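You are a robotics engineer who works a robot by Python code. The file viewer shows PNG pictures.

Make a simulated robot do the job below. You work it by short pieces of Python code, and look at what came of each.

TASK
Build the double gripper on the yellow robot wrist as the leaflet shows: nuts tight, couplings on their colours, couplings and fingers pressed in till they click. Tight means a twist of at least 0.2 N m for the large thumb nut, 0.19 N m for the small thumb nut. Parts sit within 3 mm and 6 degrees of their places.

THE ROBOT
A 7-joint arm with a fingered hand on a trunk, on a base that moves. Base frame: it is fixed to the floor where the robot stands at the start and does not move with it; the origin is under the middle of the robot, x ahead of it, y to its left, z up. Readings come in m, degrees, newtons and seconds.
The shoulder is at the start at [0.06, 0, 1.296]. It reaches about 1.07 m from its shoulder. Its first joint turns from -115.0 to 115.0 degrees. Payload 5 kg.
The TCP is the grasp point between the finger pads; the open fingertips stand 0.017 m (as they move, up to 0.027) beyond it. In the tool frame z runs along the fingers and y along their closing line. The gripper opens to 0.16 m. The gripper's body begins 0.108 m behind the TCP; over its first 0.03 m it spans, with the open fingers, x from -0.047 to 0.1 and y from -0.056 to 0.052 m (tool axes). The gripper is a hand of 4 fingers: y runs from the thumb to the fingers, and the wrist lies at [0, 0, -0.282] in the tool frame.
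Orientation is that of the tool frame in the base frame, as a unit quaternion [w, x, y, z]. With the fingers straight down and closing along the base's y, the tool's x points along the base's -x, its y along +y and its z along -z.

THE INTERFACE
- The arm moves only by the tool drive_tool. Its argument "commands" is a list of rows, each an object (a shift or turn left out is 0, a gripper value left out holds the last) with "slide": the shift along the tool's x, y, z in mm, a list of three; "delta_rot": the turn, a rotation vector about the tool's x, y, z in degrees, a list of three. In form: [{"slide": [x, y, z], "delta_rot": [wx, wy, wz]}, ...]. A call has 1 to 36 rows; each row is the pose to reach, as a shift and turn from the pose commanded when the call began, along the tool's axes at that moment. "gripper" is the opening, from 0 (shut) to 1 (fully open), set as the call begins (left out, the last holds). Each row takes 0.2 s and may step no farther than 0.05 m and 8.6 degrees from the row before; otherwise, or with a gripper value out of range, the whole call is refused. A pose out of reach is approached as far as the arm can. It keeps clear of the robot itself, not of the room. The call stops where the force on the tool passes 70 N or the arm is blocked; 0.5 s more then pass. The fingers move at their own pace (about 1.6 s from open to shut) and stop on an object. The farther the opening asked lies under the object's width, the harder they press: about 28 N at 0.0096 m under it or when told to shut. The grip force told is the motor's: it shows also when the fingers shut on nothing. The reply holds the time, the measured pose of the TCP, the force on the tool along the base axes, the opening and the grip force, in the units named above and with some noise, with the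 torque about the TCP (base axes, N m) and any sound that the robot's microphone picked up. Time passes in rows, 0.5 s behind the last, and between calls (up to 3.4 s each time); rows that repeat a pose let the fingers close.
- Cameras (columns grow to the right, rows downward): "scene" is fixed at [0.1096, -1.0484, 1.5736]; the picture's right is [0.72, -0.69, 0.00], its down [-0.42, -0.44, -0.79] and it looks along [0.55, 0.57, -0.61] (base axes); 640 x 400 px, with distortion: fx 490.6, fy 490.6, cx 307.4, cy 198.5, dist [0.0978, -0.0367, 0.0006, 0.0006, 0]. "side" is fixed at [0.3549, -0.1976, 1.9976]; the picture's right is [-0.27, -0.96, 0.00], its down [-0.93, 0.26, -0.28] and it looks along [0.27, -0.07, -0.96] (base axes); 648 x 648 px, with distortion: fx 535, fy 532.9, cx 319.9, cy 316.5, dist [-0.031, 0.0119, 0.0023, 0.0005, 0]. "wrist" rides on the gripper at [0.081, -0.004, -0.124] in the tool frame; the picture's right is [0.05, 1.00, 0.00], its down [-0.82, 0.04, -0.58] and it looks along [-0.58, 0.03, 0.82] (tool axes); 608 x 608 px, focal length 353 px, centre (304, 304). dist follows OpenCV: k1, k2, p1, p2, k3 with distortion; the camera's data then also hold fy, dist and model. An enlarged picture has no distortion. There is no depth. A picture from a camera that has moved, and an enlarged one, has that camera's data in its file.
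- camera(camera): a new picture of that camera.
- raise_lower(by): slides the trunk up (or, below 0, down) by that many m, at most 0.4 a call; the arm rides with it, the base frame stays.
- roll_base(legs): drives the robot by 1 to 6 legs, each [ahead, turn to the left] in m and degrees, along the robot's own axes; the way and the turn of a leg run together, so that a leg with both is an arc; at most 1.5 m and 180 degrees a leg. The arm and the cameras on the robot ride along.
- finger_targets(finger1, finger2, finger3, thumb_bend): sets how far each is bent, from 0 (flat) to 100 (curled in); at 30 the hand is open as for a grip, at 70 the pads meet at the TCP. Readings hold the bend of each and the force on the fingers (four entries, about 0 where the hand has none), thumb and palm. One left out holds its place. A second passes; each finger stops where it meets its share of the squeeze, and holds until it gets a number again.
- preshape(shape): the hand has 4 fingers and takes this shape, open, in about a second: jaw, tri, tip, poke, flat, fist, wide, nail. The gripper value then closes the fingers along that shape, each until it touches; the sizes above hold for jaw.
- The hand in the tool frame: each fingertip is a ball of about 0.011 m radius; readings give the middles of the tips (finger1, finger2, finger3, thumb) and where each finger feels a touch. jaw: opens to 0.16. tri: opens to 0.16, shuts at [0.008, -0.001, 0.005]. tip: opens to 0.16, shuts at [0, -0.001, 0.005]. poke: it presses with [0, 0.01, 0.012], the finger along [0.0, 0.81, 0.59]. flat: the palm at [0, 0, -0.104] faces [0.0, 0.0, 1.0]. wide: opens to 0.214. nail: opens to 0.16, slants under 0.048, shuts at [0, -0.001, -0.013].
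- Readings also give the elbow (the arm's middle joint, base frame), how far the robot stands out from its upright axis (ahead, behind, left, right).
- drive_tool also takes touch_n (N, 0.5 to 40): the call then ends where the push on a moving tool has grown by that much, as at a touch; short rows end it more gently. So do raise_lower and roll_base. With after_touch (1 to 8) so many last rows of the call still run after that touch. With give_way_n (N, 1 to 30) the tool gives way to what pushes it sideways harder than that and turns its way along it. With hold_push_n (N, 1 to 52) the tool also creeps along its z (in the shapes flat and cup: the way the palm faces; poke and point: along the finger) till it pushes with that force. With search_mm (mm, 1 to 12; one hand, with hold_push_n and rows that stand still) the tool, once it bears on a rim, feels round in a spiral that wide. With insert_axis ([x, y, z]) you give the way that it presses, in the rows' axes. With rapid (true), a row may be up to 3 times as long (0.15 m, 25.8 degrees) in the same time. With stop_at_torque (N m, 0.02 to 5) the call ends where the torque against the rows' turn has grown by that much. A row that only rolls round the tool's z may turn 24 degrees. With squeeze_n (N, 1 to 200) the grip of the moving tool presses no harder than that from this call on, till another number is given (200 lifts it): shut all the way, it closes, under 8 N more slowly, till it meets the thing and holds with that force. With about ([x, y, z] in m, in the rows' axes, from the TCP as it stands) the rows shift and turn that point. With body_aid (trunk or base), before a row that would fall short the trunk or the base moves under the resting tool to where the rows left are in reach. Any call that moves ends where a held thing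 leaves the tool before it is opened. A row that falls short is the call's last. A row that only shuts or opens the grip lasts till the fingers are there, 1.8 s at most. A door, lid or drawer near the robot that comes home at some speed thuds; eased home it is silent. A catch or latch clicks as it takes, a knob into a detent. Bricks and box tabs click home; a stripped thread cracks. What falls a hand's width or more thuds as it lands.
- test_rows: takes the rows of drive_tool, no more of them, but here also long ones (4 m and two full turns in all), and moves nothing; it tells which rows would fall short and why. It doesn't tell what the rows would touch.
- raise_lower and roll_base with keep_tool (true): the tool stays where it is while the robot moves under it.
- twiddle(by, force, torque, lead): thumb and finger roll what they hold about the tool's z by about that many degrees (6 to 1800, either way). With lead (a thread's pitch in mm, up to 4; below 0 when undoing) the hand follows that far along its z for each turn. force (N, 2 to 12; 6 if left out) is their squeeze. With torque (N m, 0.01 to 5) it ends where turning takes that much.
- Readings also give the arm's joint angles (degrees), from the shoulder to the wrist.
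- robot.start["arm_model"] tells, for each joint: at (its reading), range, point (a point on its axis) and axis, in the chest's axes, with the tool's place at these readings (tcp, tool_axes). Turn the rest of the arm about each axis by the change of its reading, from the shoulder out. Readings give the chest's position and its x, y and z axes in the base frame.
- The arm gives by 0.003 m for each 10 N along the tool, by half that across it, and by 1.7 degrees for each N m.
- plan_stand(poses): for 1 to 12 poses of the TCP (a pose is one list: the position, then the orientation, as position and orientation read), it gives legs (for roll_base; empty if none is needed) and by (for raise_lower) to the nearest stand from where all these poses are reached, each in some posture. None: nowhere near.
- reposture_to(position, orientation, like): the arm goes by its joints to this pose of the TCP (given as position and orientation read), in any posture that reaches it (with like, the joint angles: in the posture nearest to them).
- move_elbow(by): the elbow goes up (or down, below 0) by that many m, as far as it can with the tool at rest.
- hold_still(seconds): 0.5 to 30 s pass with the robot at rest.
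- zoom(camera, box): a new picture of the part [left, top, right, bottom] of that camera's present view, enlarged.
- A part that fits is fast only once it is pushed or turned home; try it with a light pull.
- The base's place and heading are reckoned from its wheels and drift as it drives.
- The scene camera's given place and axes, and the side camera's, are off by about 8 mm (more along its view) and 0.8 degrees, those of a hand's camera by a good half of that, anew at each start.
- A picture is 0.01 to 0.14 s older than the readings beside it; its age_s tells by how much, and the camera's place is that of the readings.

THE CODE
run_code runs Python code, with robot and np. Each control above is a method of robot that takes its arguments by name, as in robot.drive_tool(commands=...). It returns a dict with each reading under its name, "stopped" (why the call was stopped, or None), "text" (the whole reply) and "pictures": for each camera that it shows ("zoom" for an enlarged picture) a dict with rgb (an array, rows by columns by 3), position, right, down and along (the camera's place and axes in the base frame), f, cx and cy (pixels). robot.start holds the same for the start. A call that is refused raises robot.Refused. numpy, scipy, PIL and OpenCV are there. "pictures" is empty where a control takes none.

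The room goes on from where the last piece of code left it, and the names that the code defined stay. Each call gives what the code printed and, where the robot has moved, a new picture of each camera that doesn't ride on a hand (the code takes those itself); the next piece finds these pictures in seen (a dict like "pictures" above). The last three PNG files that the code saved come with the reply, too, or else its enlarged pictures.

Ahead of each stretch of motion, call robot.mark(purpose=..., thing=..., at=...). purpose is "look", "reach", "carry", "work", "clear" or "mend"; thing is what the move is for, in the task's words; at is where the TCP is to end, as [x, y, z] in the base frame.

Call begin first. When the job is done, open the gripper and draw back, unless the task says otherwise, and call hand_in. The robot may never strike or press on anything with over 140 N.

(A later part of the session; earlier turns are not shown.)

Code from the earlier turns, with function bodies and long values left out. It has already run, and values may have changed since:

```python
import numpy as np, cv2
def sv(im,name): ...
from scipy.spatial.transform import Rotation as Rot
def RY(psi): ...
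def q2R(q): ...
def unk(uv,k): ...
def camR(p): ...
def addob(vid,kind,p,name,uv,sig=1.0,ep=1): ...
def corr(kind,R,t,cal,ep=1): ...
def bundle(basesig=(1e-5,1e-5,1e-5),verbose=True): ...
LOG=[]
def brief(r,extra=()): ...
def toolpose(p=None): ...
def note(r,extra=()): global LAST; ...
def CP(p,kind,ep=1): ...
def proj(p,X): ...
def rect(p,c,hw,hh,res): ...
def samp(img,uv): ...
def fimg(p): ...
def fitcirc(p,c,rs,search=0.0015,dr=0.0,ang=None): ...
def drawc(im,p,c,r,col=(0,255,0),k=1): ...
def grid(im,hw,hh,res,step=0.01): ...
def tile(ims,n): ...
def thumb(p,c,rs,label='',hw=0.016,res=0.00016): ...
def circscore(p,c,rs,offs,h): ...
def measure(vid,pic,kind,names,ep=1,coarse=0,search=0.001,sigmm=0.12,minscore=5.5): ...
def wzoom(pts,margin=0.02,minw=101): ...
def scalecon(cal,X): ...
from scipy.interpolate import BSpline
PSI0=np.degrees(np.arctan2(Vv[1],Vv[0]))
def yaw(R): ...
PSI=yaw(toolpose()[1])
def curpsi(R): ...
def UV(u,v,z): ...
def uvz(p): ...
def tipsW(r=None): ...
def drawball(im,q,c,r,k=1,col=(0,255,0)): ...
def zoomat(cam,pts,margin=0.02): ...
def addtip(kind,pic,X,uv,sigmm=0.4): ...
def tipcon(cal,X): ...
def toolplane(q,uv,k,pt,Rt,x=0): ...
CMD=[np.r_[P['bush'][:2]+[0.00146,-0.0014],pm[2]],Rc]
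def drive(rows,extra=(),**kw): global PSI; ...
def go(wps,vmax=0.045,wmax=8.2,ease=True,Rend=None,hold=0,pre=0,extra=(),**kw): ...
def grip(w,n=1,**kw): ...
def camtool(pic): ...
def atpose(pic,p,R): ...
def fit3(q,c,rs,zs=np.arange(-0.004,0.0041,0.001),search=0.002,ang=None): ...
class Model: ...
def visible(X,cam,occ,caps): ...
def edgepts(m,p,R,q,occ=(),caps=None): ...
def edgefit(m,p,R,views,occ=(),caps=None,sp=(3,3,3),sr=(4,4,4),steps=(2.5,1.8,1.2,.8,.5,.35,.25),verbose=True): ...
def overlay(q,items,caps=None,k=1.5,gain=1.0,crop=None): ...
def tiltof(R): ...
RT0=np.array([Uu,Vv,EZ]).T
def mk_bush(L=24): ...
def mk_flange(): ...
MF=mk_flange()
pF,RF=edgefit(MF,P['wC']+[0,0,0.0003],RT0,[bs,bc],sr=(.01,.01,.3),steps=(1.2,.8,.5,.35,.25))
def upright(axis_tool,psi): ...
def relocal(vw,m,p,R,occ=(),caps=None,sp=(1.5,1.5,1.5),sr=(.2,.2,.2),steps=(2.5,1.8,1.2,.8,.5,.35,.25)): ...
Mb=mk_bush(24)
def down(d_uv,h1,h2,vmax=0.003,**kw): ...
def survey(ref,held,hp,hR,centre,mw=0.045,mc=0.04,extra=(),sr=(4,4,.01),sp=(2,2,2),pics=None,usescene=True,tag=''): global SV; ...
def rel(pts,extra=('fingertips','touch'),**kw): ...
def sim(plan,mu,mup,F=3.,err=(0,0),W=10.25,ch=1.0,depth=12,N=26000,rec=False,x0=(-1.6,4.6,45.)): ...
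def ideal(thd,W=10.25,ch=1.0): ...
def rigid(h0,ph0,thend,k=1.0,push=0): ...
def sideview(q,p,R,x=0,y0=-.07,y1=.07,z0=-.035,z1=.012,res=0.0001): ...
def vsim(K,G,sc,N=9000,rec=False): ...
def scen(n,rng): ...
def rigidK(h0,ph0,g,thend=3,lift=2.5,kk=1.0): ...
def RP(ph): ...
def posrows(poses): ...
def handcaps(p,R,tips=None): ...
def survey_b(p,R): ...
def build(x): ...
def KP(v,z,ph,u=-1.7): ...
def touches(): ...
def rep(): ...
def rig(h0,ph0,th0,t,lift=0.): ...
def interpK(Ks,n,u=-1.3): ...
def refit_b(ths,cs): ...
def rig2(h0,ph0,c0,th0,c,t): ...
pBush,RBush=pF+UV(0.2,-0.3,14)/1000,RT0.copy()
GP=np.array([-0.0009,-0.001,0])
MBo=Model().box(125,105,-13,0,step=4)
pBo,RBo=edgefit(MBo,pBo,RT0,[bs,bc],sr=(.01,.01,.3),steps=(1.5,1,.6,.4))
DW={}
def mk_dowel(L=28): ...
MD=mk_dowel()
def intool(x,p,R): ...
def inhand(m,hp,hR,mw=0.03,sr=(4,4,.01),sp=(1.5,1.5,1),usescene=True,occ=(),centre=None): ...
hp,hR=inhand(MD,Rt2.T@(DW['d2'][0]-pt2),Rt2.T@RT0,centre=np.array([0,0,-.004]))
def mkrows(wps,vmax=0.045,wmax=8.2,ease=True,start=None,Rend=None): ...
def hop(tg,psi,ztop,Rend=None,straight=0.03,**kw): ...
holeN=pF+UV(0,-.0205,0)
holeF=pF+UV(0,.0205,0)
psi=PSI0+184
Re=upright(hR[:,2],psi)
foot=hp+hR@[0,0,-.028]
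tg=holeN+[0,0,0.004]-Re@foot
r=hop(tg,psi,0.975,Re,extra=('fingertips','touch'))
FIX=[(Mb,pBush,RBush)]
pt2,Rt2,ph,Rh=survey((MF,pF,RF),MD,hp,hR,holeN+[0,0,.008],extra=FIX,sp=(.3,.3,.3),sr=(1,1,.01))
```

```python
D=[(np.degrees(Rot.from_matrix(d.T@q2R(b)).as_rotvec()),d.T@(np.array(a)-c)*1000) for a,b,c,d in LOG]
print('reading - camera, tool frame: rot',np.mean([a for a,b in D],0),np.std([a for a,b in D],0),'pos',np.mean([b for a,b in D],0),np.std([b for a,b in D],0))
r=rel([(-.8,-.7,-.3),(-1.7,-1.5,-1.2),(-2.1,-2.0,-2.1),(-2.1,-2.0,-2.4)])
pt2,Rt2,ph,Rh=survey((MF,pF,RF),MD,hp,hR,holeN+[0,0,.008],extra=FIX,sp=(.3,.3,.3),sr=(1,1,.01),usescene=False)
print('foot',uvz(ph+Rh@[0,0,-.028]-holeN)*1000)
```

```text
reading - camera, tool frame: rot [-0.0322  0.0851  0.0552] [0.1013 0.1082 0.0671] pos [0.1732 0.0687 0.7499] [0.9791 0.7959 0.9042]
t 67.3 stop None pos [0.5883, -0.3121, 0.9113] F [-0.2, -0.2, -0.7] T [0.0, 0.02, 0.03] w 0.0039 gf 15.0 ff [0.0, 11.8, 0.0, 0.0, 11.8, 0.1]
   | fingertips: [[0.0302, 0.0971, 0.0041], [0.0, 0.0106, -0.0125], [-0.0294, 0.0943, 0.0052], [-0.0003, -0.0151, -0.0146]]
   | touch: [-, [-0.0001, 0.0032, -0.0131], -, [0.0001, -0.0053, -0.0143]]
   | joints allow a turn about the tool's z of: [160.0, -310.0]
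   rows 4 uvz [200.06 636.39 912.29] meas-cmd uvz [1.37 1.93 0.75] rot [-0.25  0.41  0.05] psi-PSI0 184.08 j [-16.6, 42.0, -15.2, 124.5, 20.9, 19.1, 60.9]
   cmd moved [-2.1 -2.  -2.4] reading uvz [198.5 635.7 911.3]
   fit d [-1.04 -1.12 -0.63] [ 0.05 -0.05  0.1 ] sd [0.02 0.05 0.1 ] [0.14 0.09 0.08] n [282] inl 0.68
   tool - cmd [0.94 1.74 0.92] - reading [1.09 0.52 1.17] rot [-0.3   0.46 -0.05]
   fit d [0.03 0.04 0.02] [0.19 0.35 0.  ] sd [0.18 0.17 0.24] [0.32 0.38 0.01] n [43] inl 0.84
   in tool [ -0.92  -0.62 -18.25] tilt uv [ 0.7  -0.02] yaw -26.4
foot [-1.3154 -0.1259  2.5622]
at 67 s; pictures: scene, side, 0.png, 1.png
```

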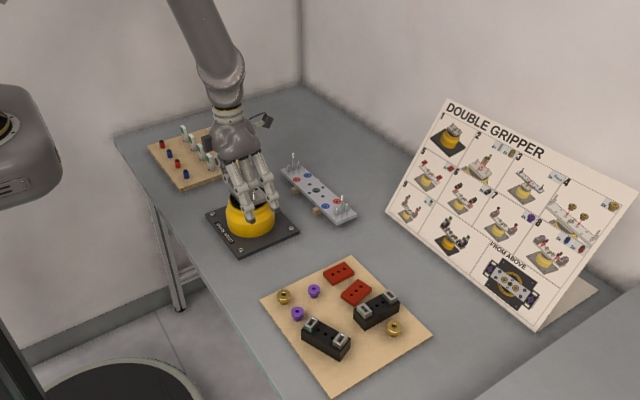

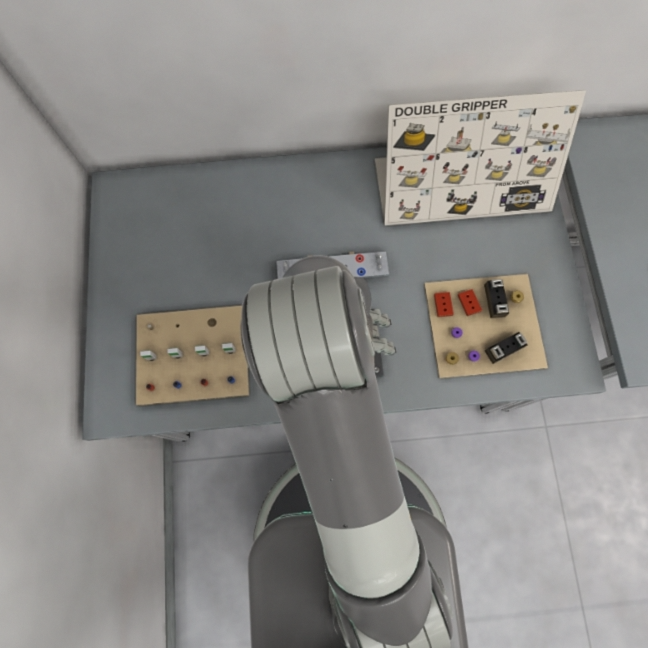

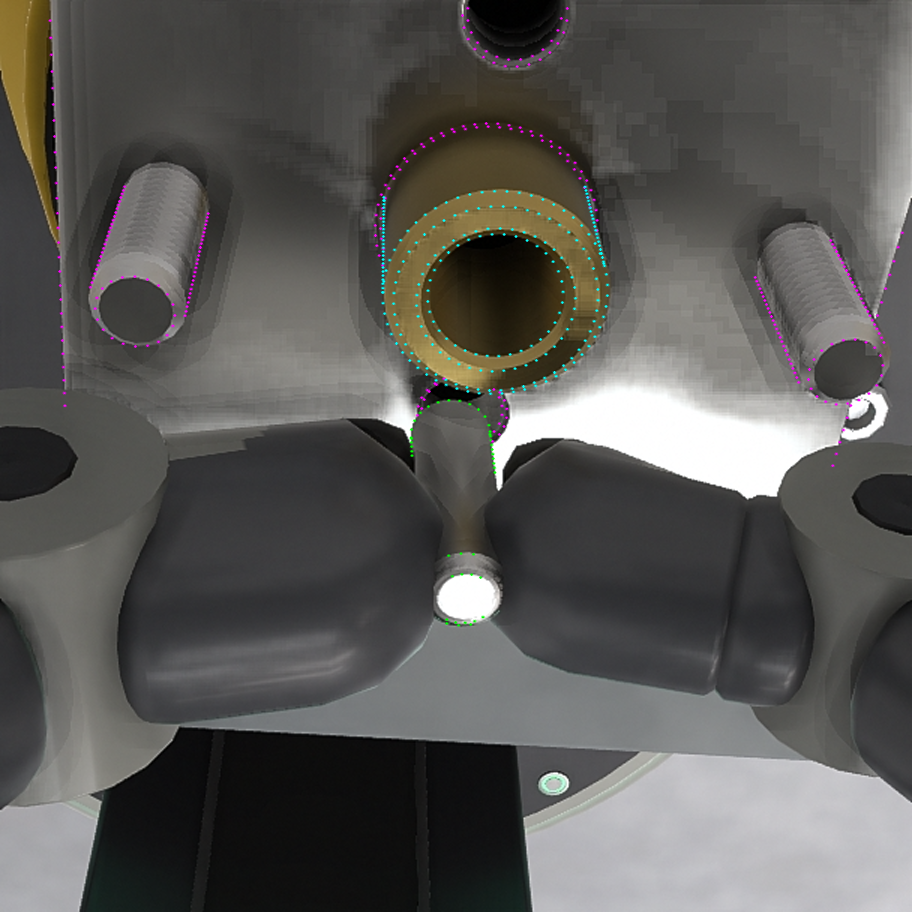

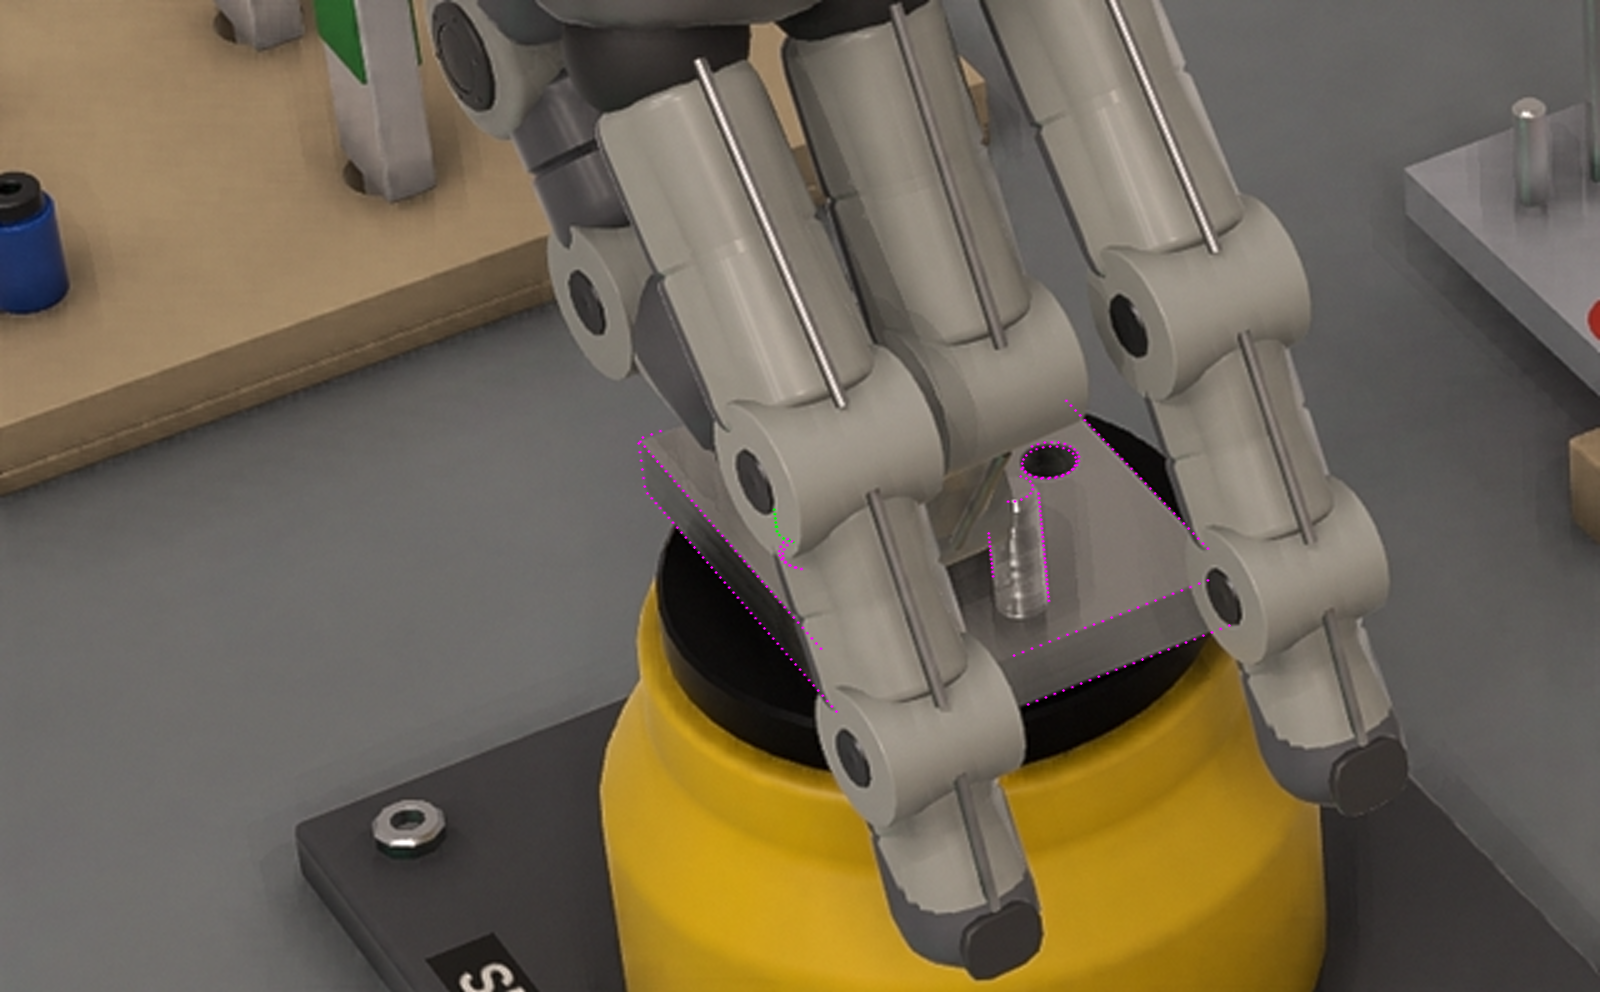

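```python
r=rel([(.25,0,-.8),(.45,0,-1.8)]+[(.45,0,-h) for h in np.arange(3,11.1,1.33)],touch_n=5)
pt2,Rt2,ph,Rh=survey((MF,pF,RF),MD,hp,hR,holeN+[0,0,.008],extra=FIX,sp=(.5,.5,.5),sr=(2,2,.01),usescene=False)
print('foot',uvz(ph+Rh@[0,0,-.028]-holeN)*1000)
```

```text
t 69.4 stop None pos [0.5876, -0.313, 0.8998] F [-0.6, -1.4, 0.4] T [0.0, -0.03, -0.01] w 0.0039 gf 15.4 ff [0.1, 12.7, 0.0, 0.1, 11.1, 0.0]
   | fingertips: [[0.0302, 0.0971, 0.0041], [0.0, 0.0106, -0.0125], [-0.0294, 0.0943, 0.0052], [-0.0003, -0.0151, -0.0146]]
   | touch: [-, [-0.0001, 0.0037, -0.0128], -, [-0.0002, -0.0048, -0.0154]]
   | joints allow a turn about the tool's z of: [160.0, -310.0]
   rows 9 uvz [200.64 635.97 901.47] meas-cmd uvz [1.5  1.51 0.91] rot [-0.14  0.31 -0.13] psi-PSI0 183.9 j [-15.7, 43.5, -14.2, 124.1, 21.7, 17.8, 60.7]
   cmd moved [  0.45  -0.   -10.98] reading uvz [199.5 635.2 899.8]
   fit d [-0.84 -1.09 -1.48] [ 0.02 -0.11 -0.13] sd [0.02 0.05 0.09] [0.15 0.1  0.09] n [260] inl 0.63
   tool - cmd [1.09 1.44 1.5 ] - reading [0.69 0.75 2.26] rot [-0.16  0.41  0.  ]
   fit d [0.24 0.16 0.05] [0.93 0.28 0.  ] sd [0.25 0.27 0.39] [1.13 0.93 0.01] n [22] inl 0.73
   in tool [ -0.92  -0.38 -18.27] tilt uv [ 0.26 -0.79] yaw -26.35
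foot [-0.2686 -0.0753 -7.8119]
at 69 s; pictures: scene, side, 0.png, 1.png
```

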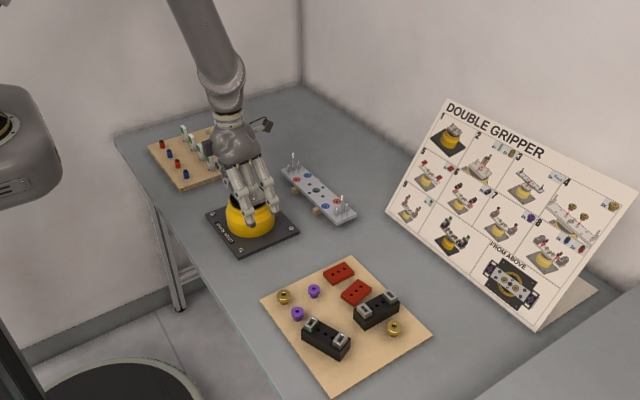

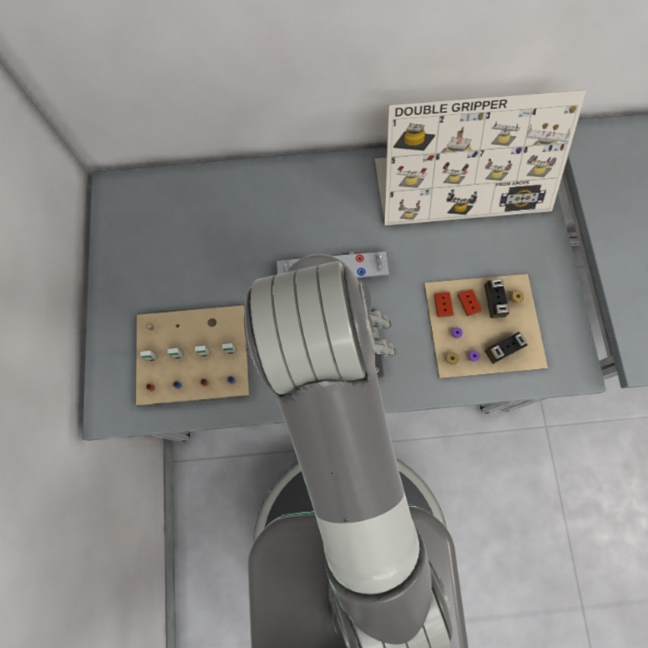

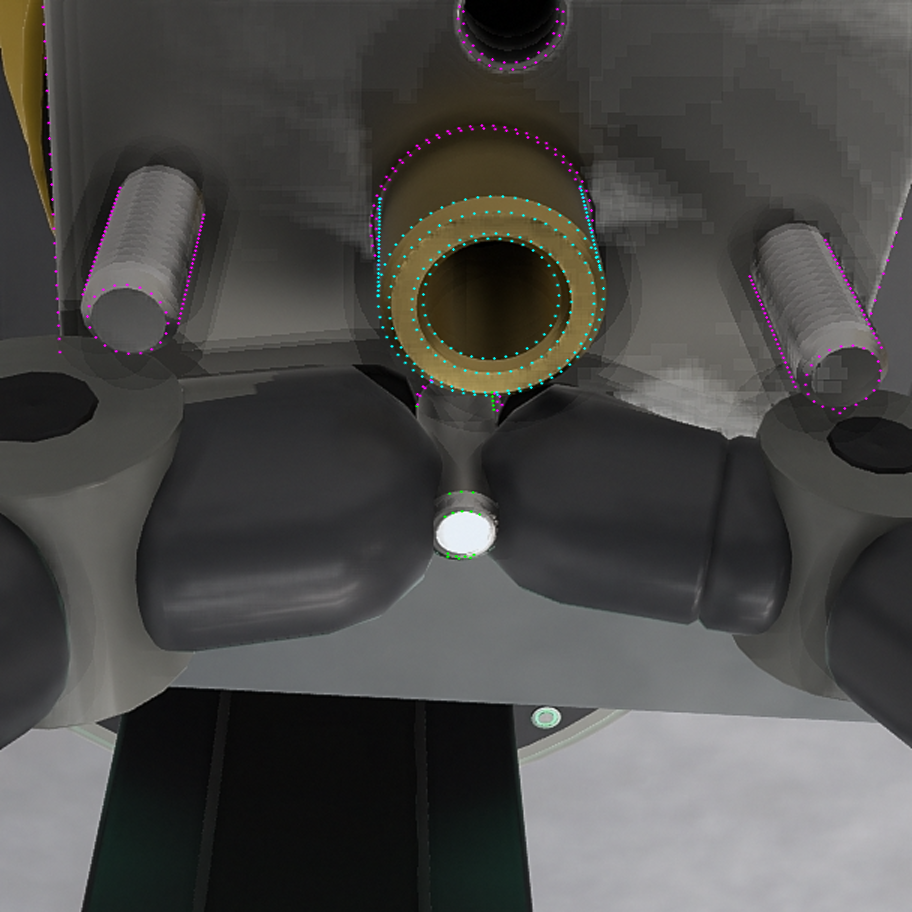

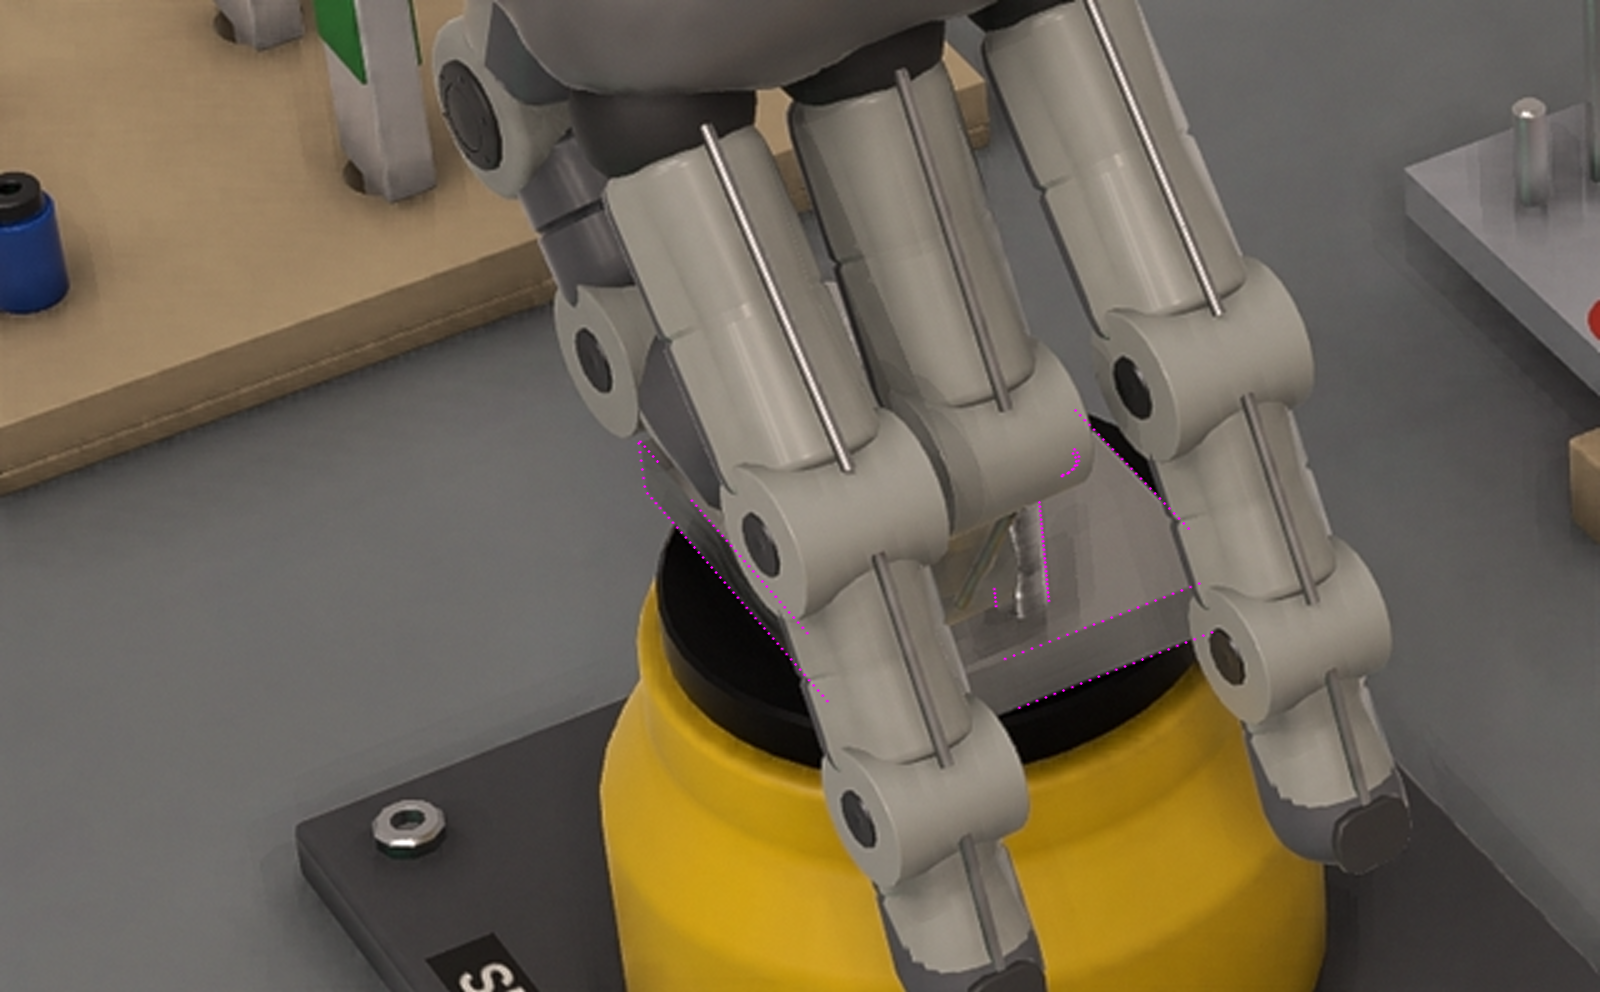

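```python
def rebase(dp=(0,0,0),dr=(0,0,0)):
    CMD[0]=CMD[0]+UV(*dp)/1000;CMD[1]=Rot.from_rotvec(np.radians(UV(*dr))).as_matrix()@CMD[1]
rebase((1.0,1.4,1.0),(-.15,.3,.2))
def leave(w,h=0.03,pre=2,**kw):
    return go([(CMD[0]+[0,0,h],PSI)],vmax=0.012,pre=pre,gripper=w/0.16,Rend=CMD[1].copy(),extra=('fingertips','touch'),**kw)
robot.mark(purpose='clear',thing='dowel pin',at=[float(v) for v in CMD[0]+[0,0,.03]])
r=leave(0.018)
pt2,Rt2,_,_=survey((MF,pF,RF),None,None,None,pF+[0,0,.008],extra=FIX+[(MD,holeN+[0,0,.018],RT0)],mw=0.05)
pDN,RDN=edgefit(MD,holeN+[0,0,.018],RT0,[SV['vw'],SV['vc']],[(MF,pF,RF)]+FIX,SV['caps'],sp=(.5,.5,2),sr=(2,2,.01));print(uvz(pDN-holeN)*1000,tiltof(RDN))
```

```text
t 71.9 stop None pos [0.5874, -0.3116, 0.9312] F [-0.3, -0.3, 0.3] T [0.0, -0.01, -0.01] w 0.0182 gf 0.1 ff [0.0, 0.1, 0.0, 0.0, 0.0, 0.0]
   | fingertips: [[0.0297, 0.125, -0.0161], [0.0003, 0.0193, -0.0118], [-0.0294, 0.1241, -0.0151], [0.0003, -0.023, -0.0142]]
   | joints allow a turn about the tool's z of: [160.0, -300.0]
   rows 7 uvz [198.32 634.95 931.41] meas-cmd uvz [-1.82 -0.91 -0.15] rot [ 0.1   0.09 -0.22] psi-PSI0 184.0 j [-18.2, 39.3, -17.1, 125.4, 19.5, 21.6, 60.9]
   fit d [-0.66  0.   -0.24] [-0.2   0.11  0.04] sd [0.02 0.03 0.08] [0.1  0.09 0.04] n [522] inl 0.72
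   tool - cmd [-0.38 -0.69  0.39] - reading [1.55 0.46 0.75] rot [ 0.3  -0.02 -0.26]
   fit d [ 0.38 -0.34  0.39] [0.79 0.21 0.  ] sd [0.05 0.09 0.14] [0.62 0.31 0.01] n [94, 70] inl 0.76
[ 0.3755 -0.3412 18.3876] [ 0.21 -0.79]
at 72 s; pictures: scene, side, 0.png, 1.png
```

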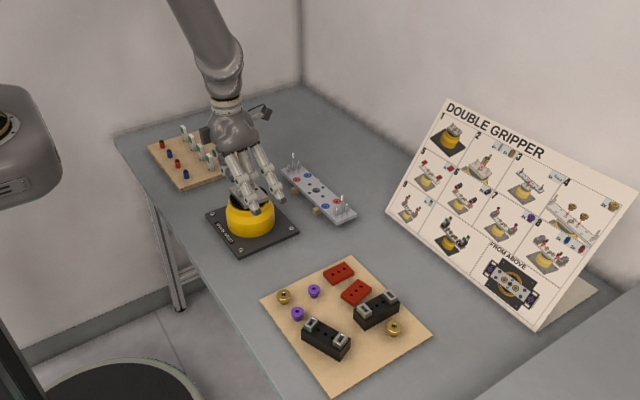

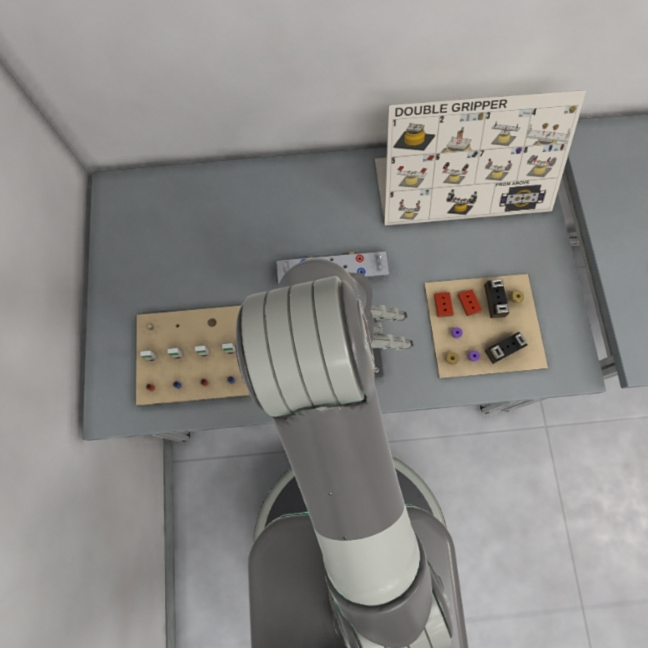

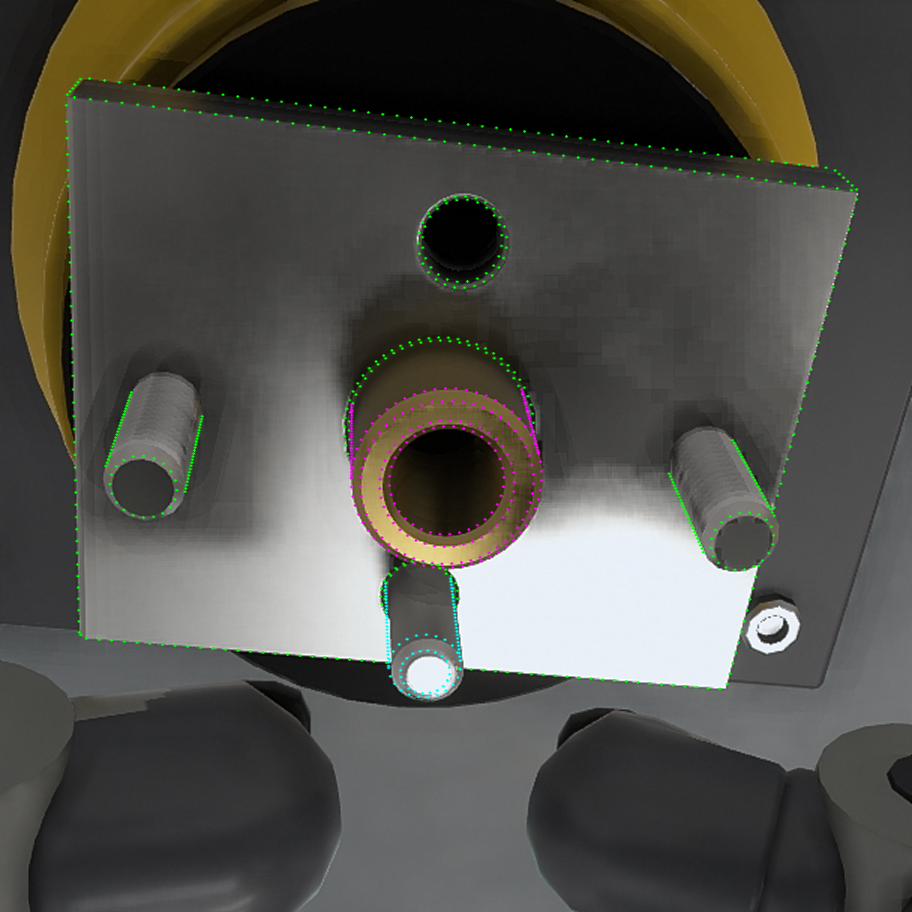

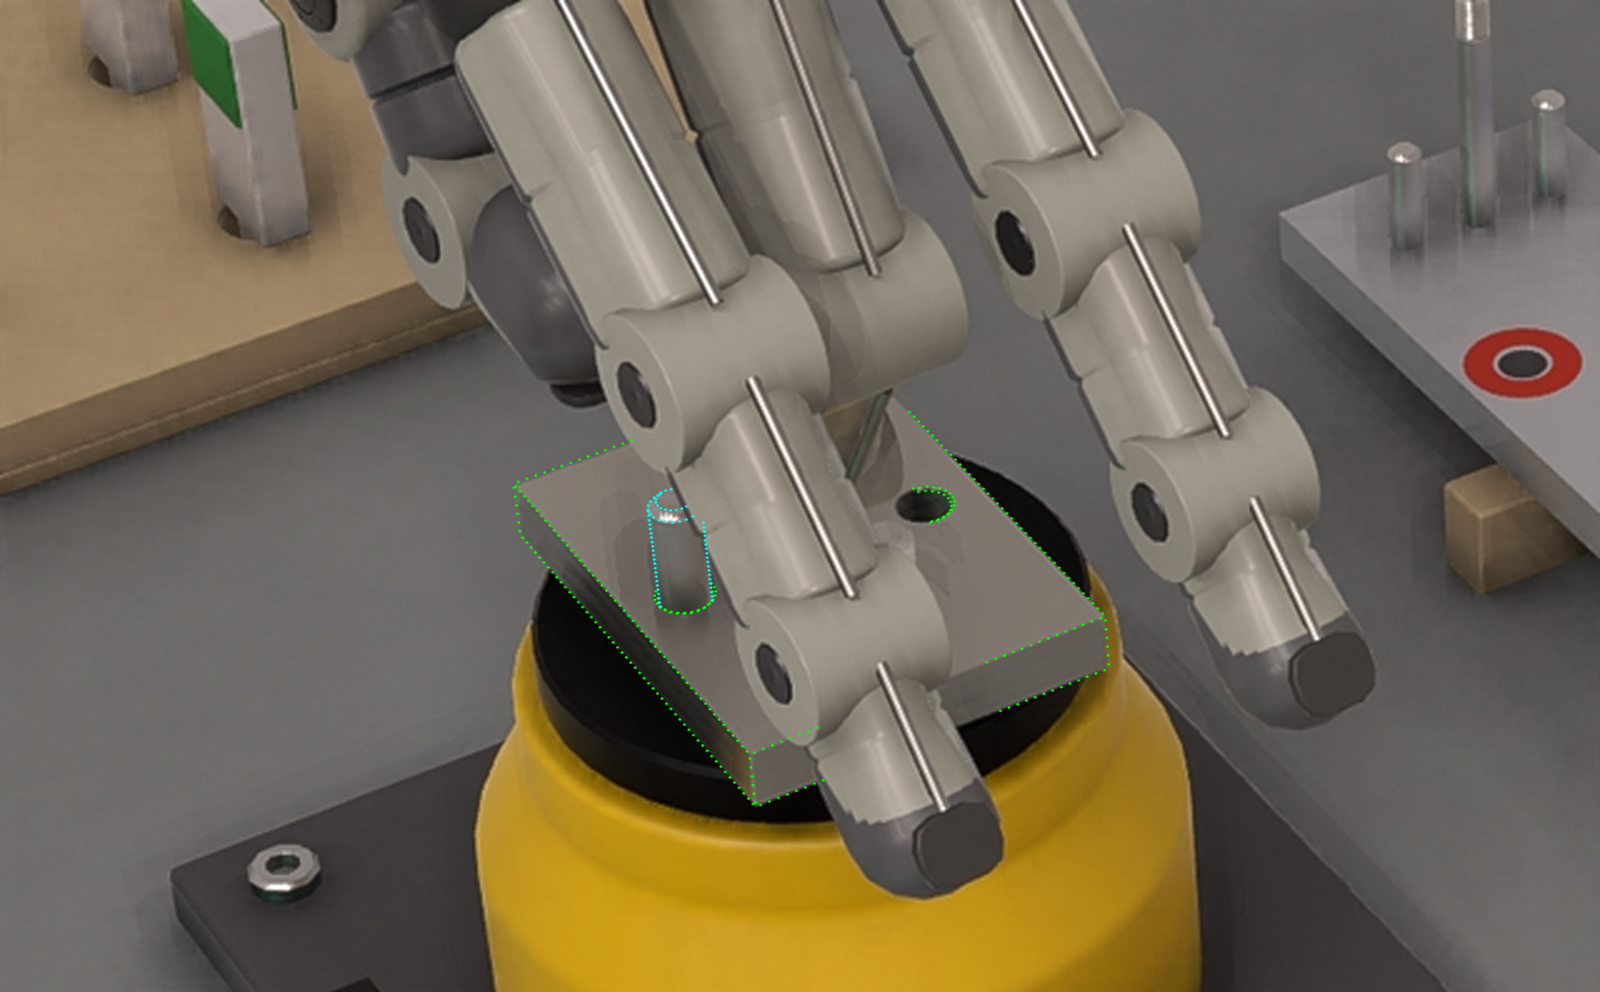

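```python
FIX.append((MD,pDN,RDN))
psi=PSI0+210;pd=DW['d1'][0];tg=pd.copy();tg[2]=pBo[2]+0.026;tg=tg-RY(psi)@GP
robot.mark(purpose='reach',thing='dowel pin',at=[float(tg[0]),float(tg[1]),float(pBo[2])])
r=hop(tg,psi,0.955,extra=('fingertips',))
pt2,Rt2,_,_=survey((MD,*DW['d1']),None,None,None,pd,mw=0.04,extra=[(MBo,pBo,RBo)]);print(intool(pd,pt2,Rt2))
```

```text
t 75.2 stop None pos [0.7678, 0.0916, 0.8383] F [0.3, 0.4, -0.1] T [-0.01, 0.02, -0.01] w 0.0182 gf 0.1 ff [0.0, 0.0, 0.1, 0.1, 0.1, 0.0]
   | fingertips: [[0.0297, 0.125, -0.0161], [0.0003, 0.0193, -0.0118], [-0.0294, 0.1241, -0.0151], [0.0003, -0.023, -0.0142]]
   | joints allow a turn about the tool's z of: [130.0, -280.0]
   rows 15 uvz [-229.97  738.18  840.33] meas-cmd uvz [0.47 0.97 0.22] rot [-0.22 -0.34  0.12] psi-PSI0 210.12 j [-48.0, 72.4, -13.9, 65.4, 5.2, 51.9, 75.5]
   fit d [ 0.28 -0.76  0.22] [ 0.03  0.   -0.  ] sd [0.27 0.44 0.8 ] [0.19 0.18 0.2 ] n [85] inl 0.78
   tool - cmd [-0.71  1.08 -0.72] - reading [0.16 0.46 1.09] rot [-0.25 -0.34  0.12]
[-2.14 -0.95  7.27]
at 75 s; pictures: scene, side, 0.png, 1.png
```

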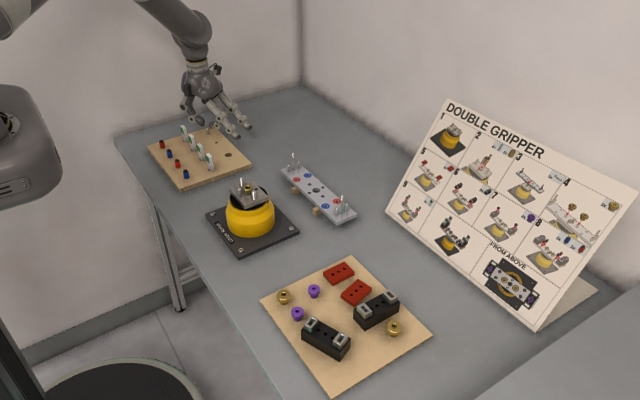

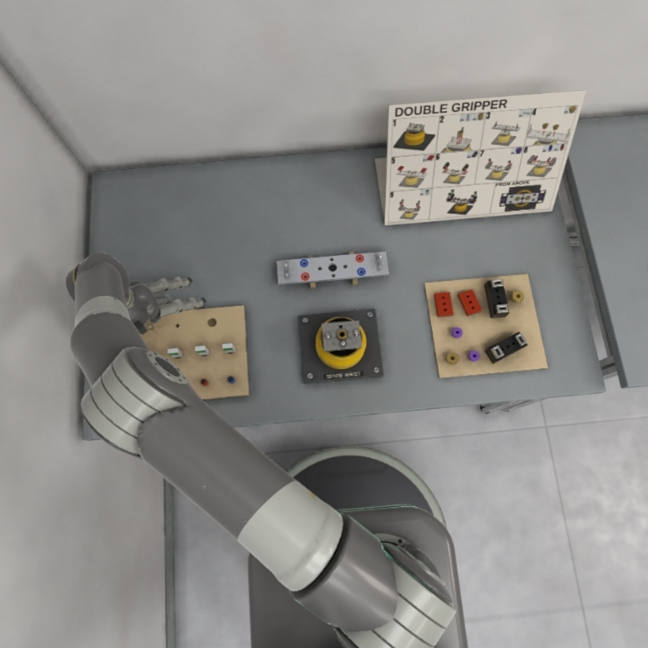

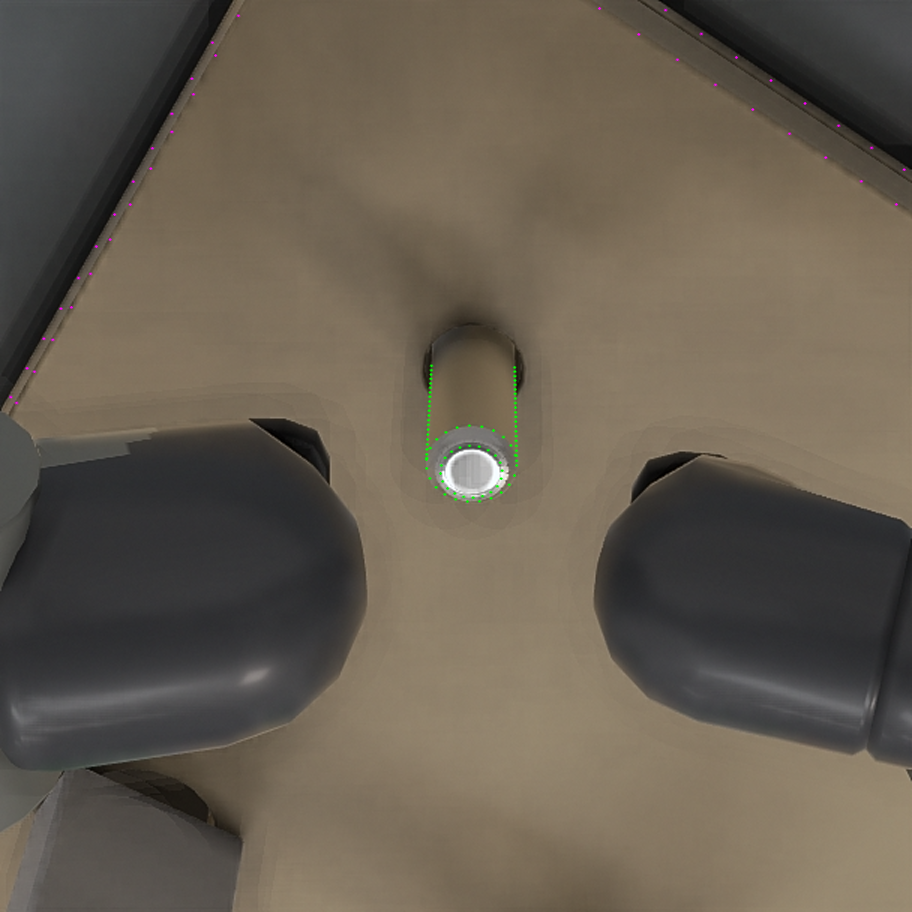

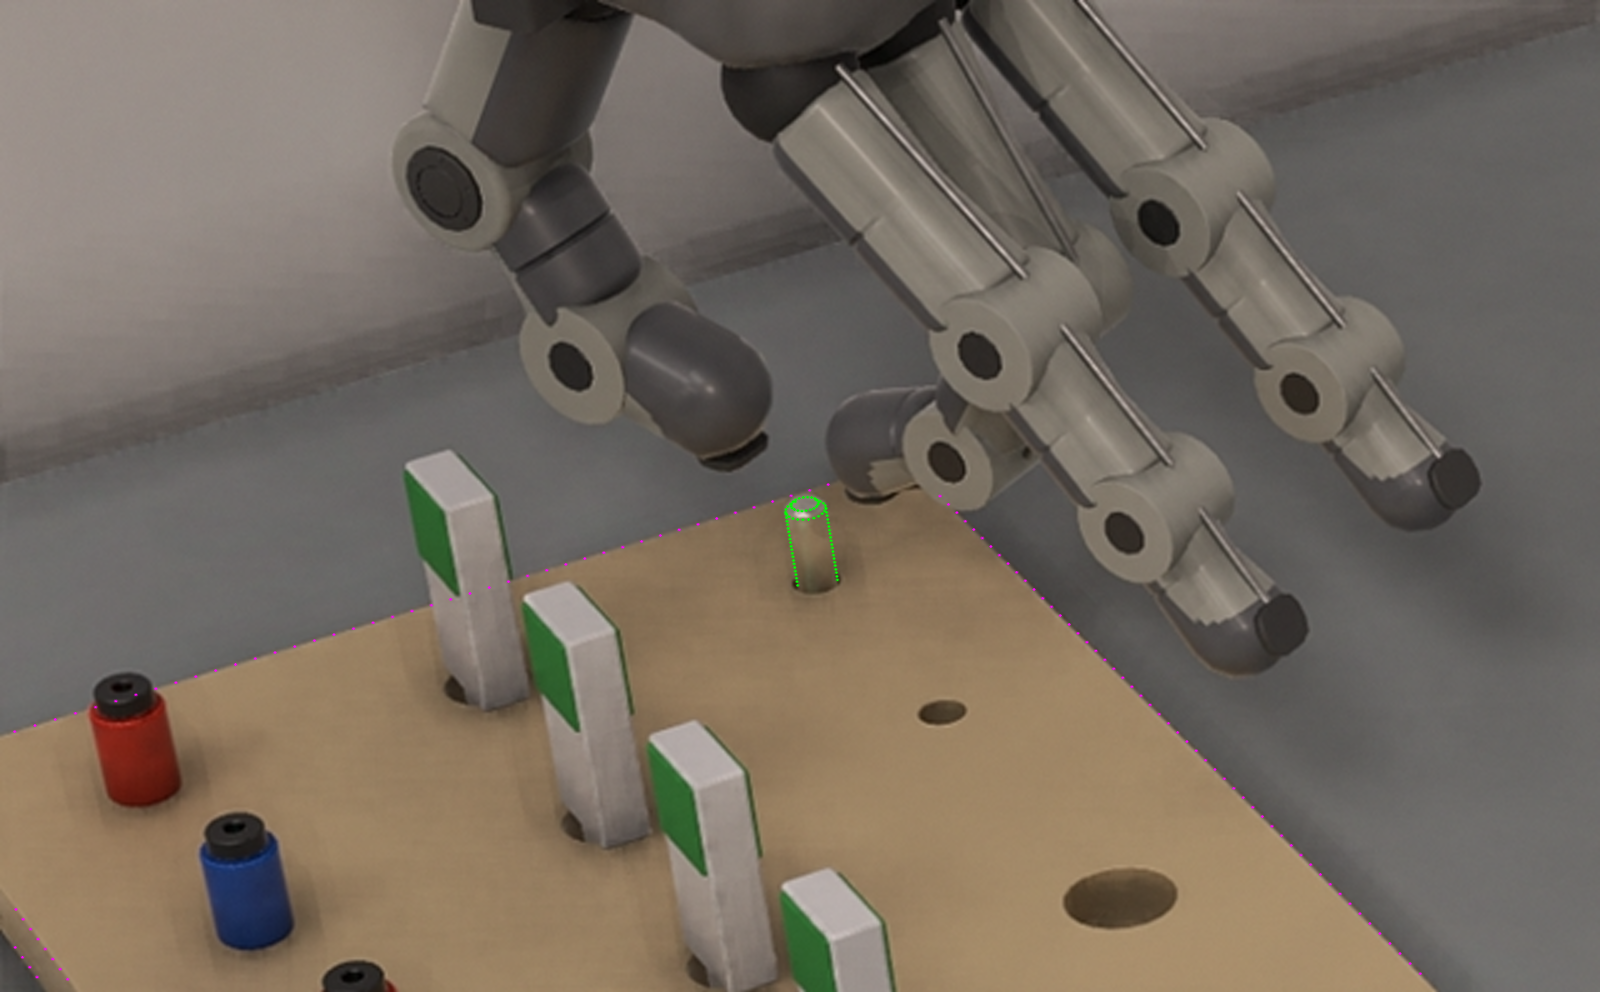

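```python
tg=pd.copy();tg[2]=pBo[2]+0.0005;tg=tg-RY(psi)@GP-UV(0.3,0.8,-0.3)/1000
r=go([(tg,psi)],vmax=0.005,touch_n=2,extra=('fingertips','touch'))
pt2,Rt2,_,_=survey((MD,*DW['d1']),None,None,None,pd,mw=0.04,extra=[(MBo,pBo,RBo)]);e=intool(pd,pt2,Rt2);print(e)
if abs(e[0]+0.9)<1.1 and abs(e[1]+1)<2 and e[2]<-16.8:
    r=grip(0,squeeze_n=15)
    robot.mark(purpose='carry',thing='dowel pin',at=[float(v) for v in holeF+[0,0,.002]])
    if 0.002<r['grip_width']<0.012:
        r=go([(CMD[0]+[0,0,0.03],PSI)],vmax=0.008,extra=('fingertips','touch'))
        hp,hR=inhand(MD,Rt2.T@(pd-pt2),Rt2.T@RT0,centre=np.array([0,0,-.004]))
```

```text
t 76.8 stop None pos [0.7667, 0.0916, 0.8142] F [-0.7, 0.9, 0.6] T [0.02, 0.02, -0.01] w 0.0183 gf 0.0 ff [0.1, 0.0, 0.0, 0.0, 0.3, 0.0]
   | fingertips: [[0.0297, 0.125, -0.0161], [0.0003, 0.0193, -0.0118], [-0.0294, 0.1241, -0.0151], [0.0003, -0.023, -0.0142]]
   | joints allow a turn about the tool's z of: [120.0, -280.0]
   rows 7 uvz [-231.18  736.97  814.33] meas-cmd uvz [-0.45  0.54 -0.58] rot [-0.23 -0.19  0.13] psi-PSI0 210.13 j [-47.9, 75.3, -13.6, 63.4, 5.8, 50.7, 76.1]
   fit d [1.46 0.48 1.23] [0.01 0.03 0.  ] sd [0.29 0.44 0.69] [0.19 0.17 0.2 ] n [87] inl 0.67
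   tool - cmd [-1.65 -0.3  -1.18] - reading [-1.28 -0.64 -0.47] rot [-0.24 -0.22  0.12]
[ -1.03   1.26 -18.39]
at 77 s; pictures: scene, side, 0.png, 1.png
```

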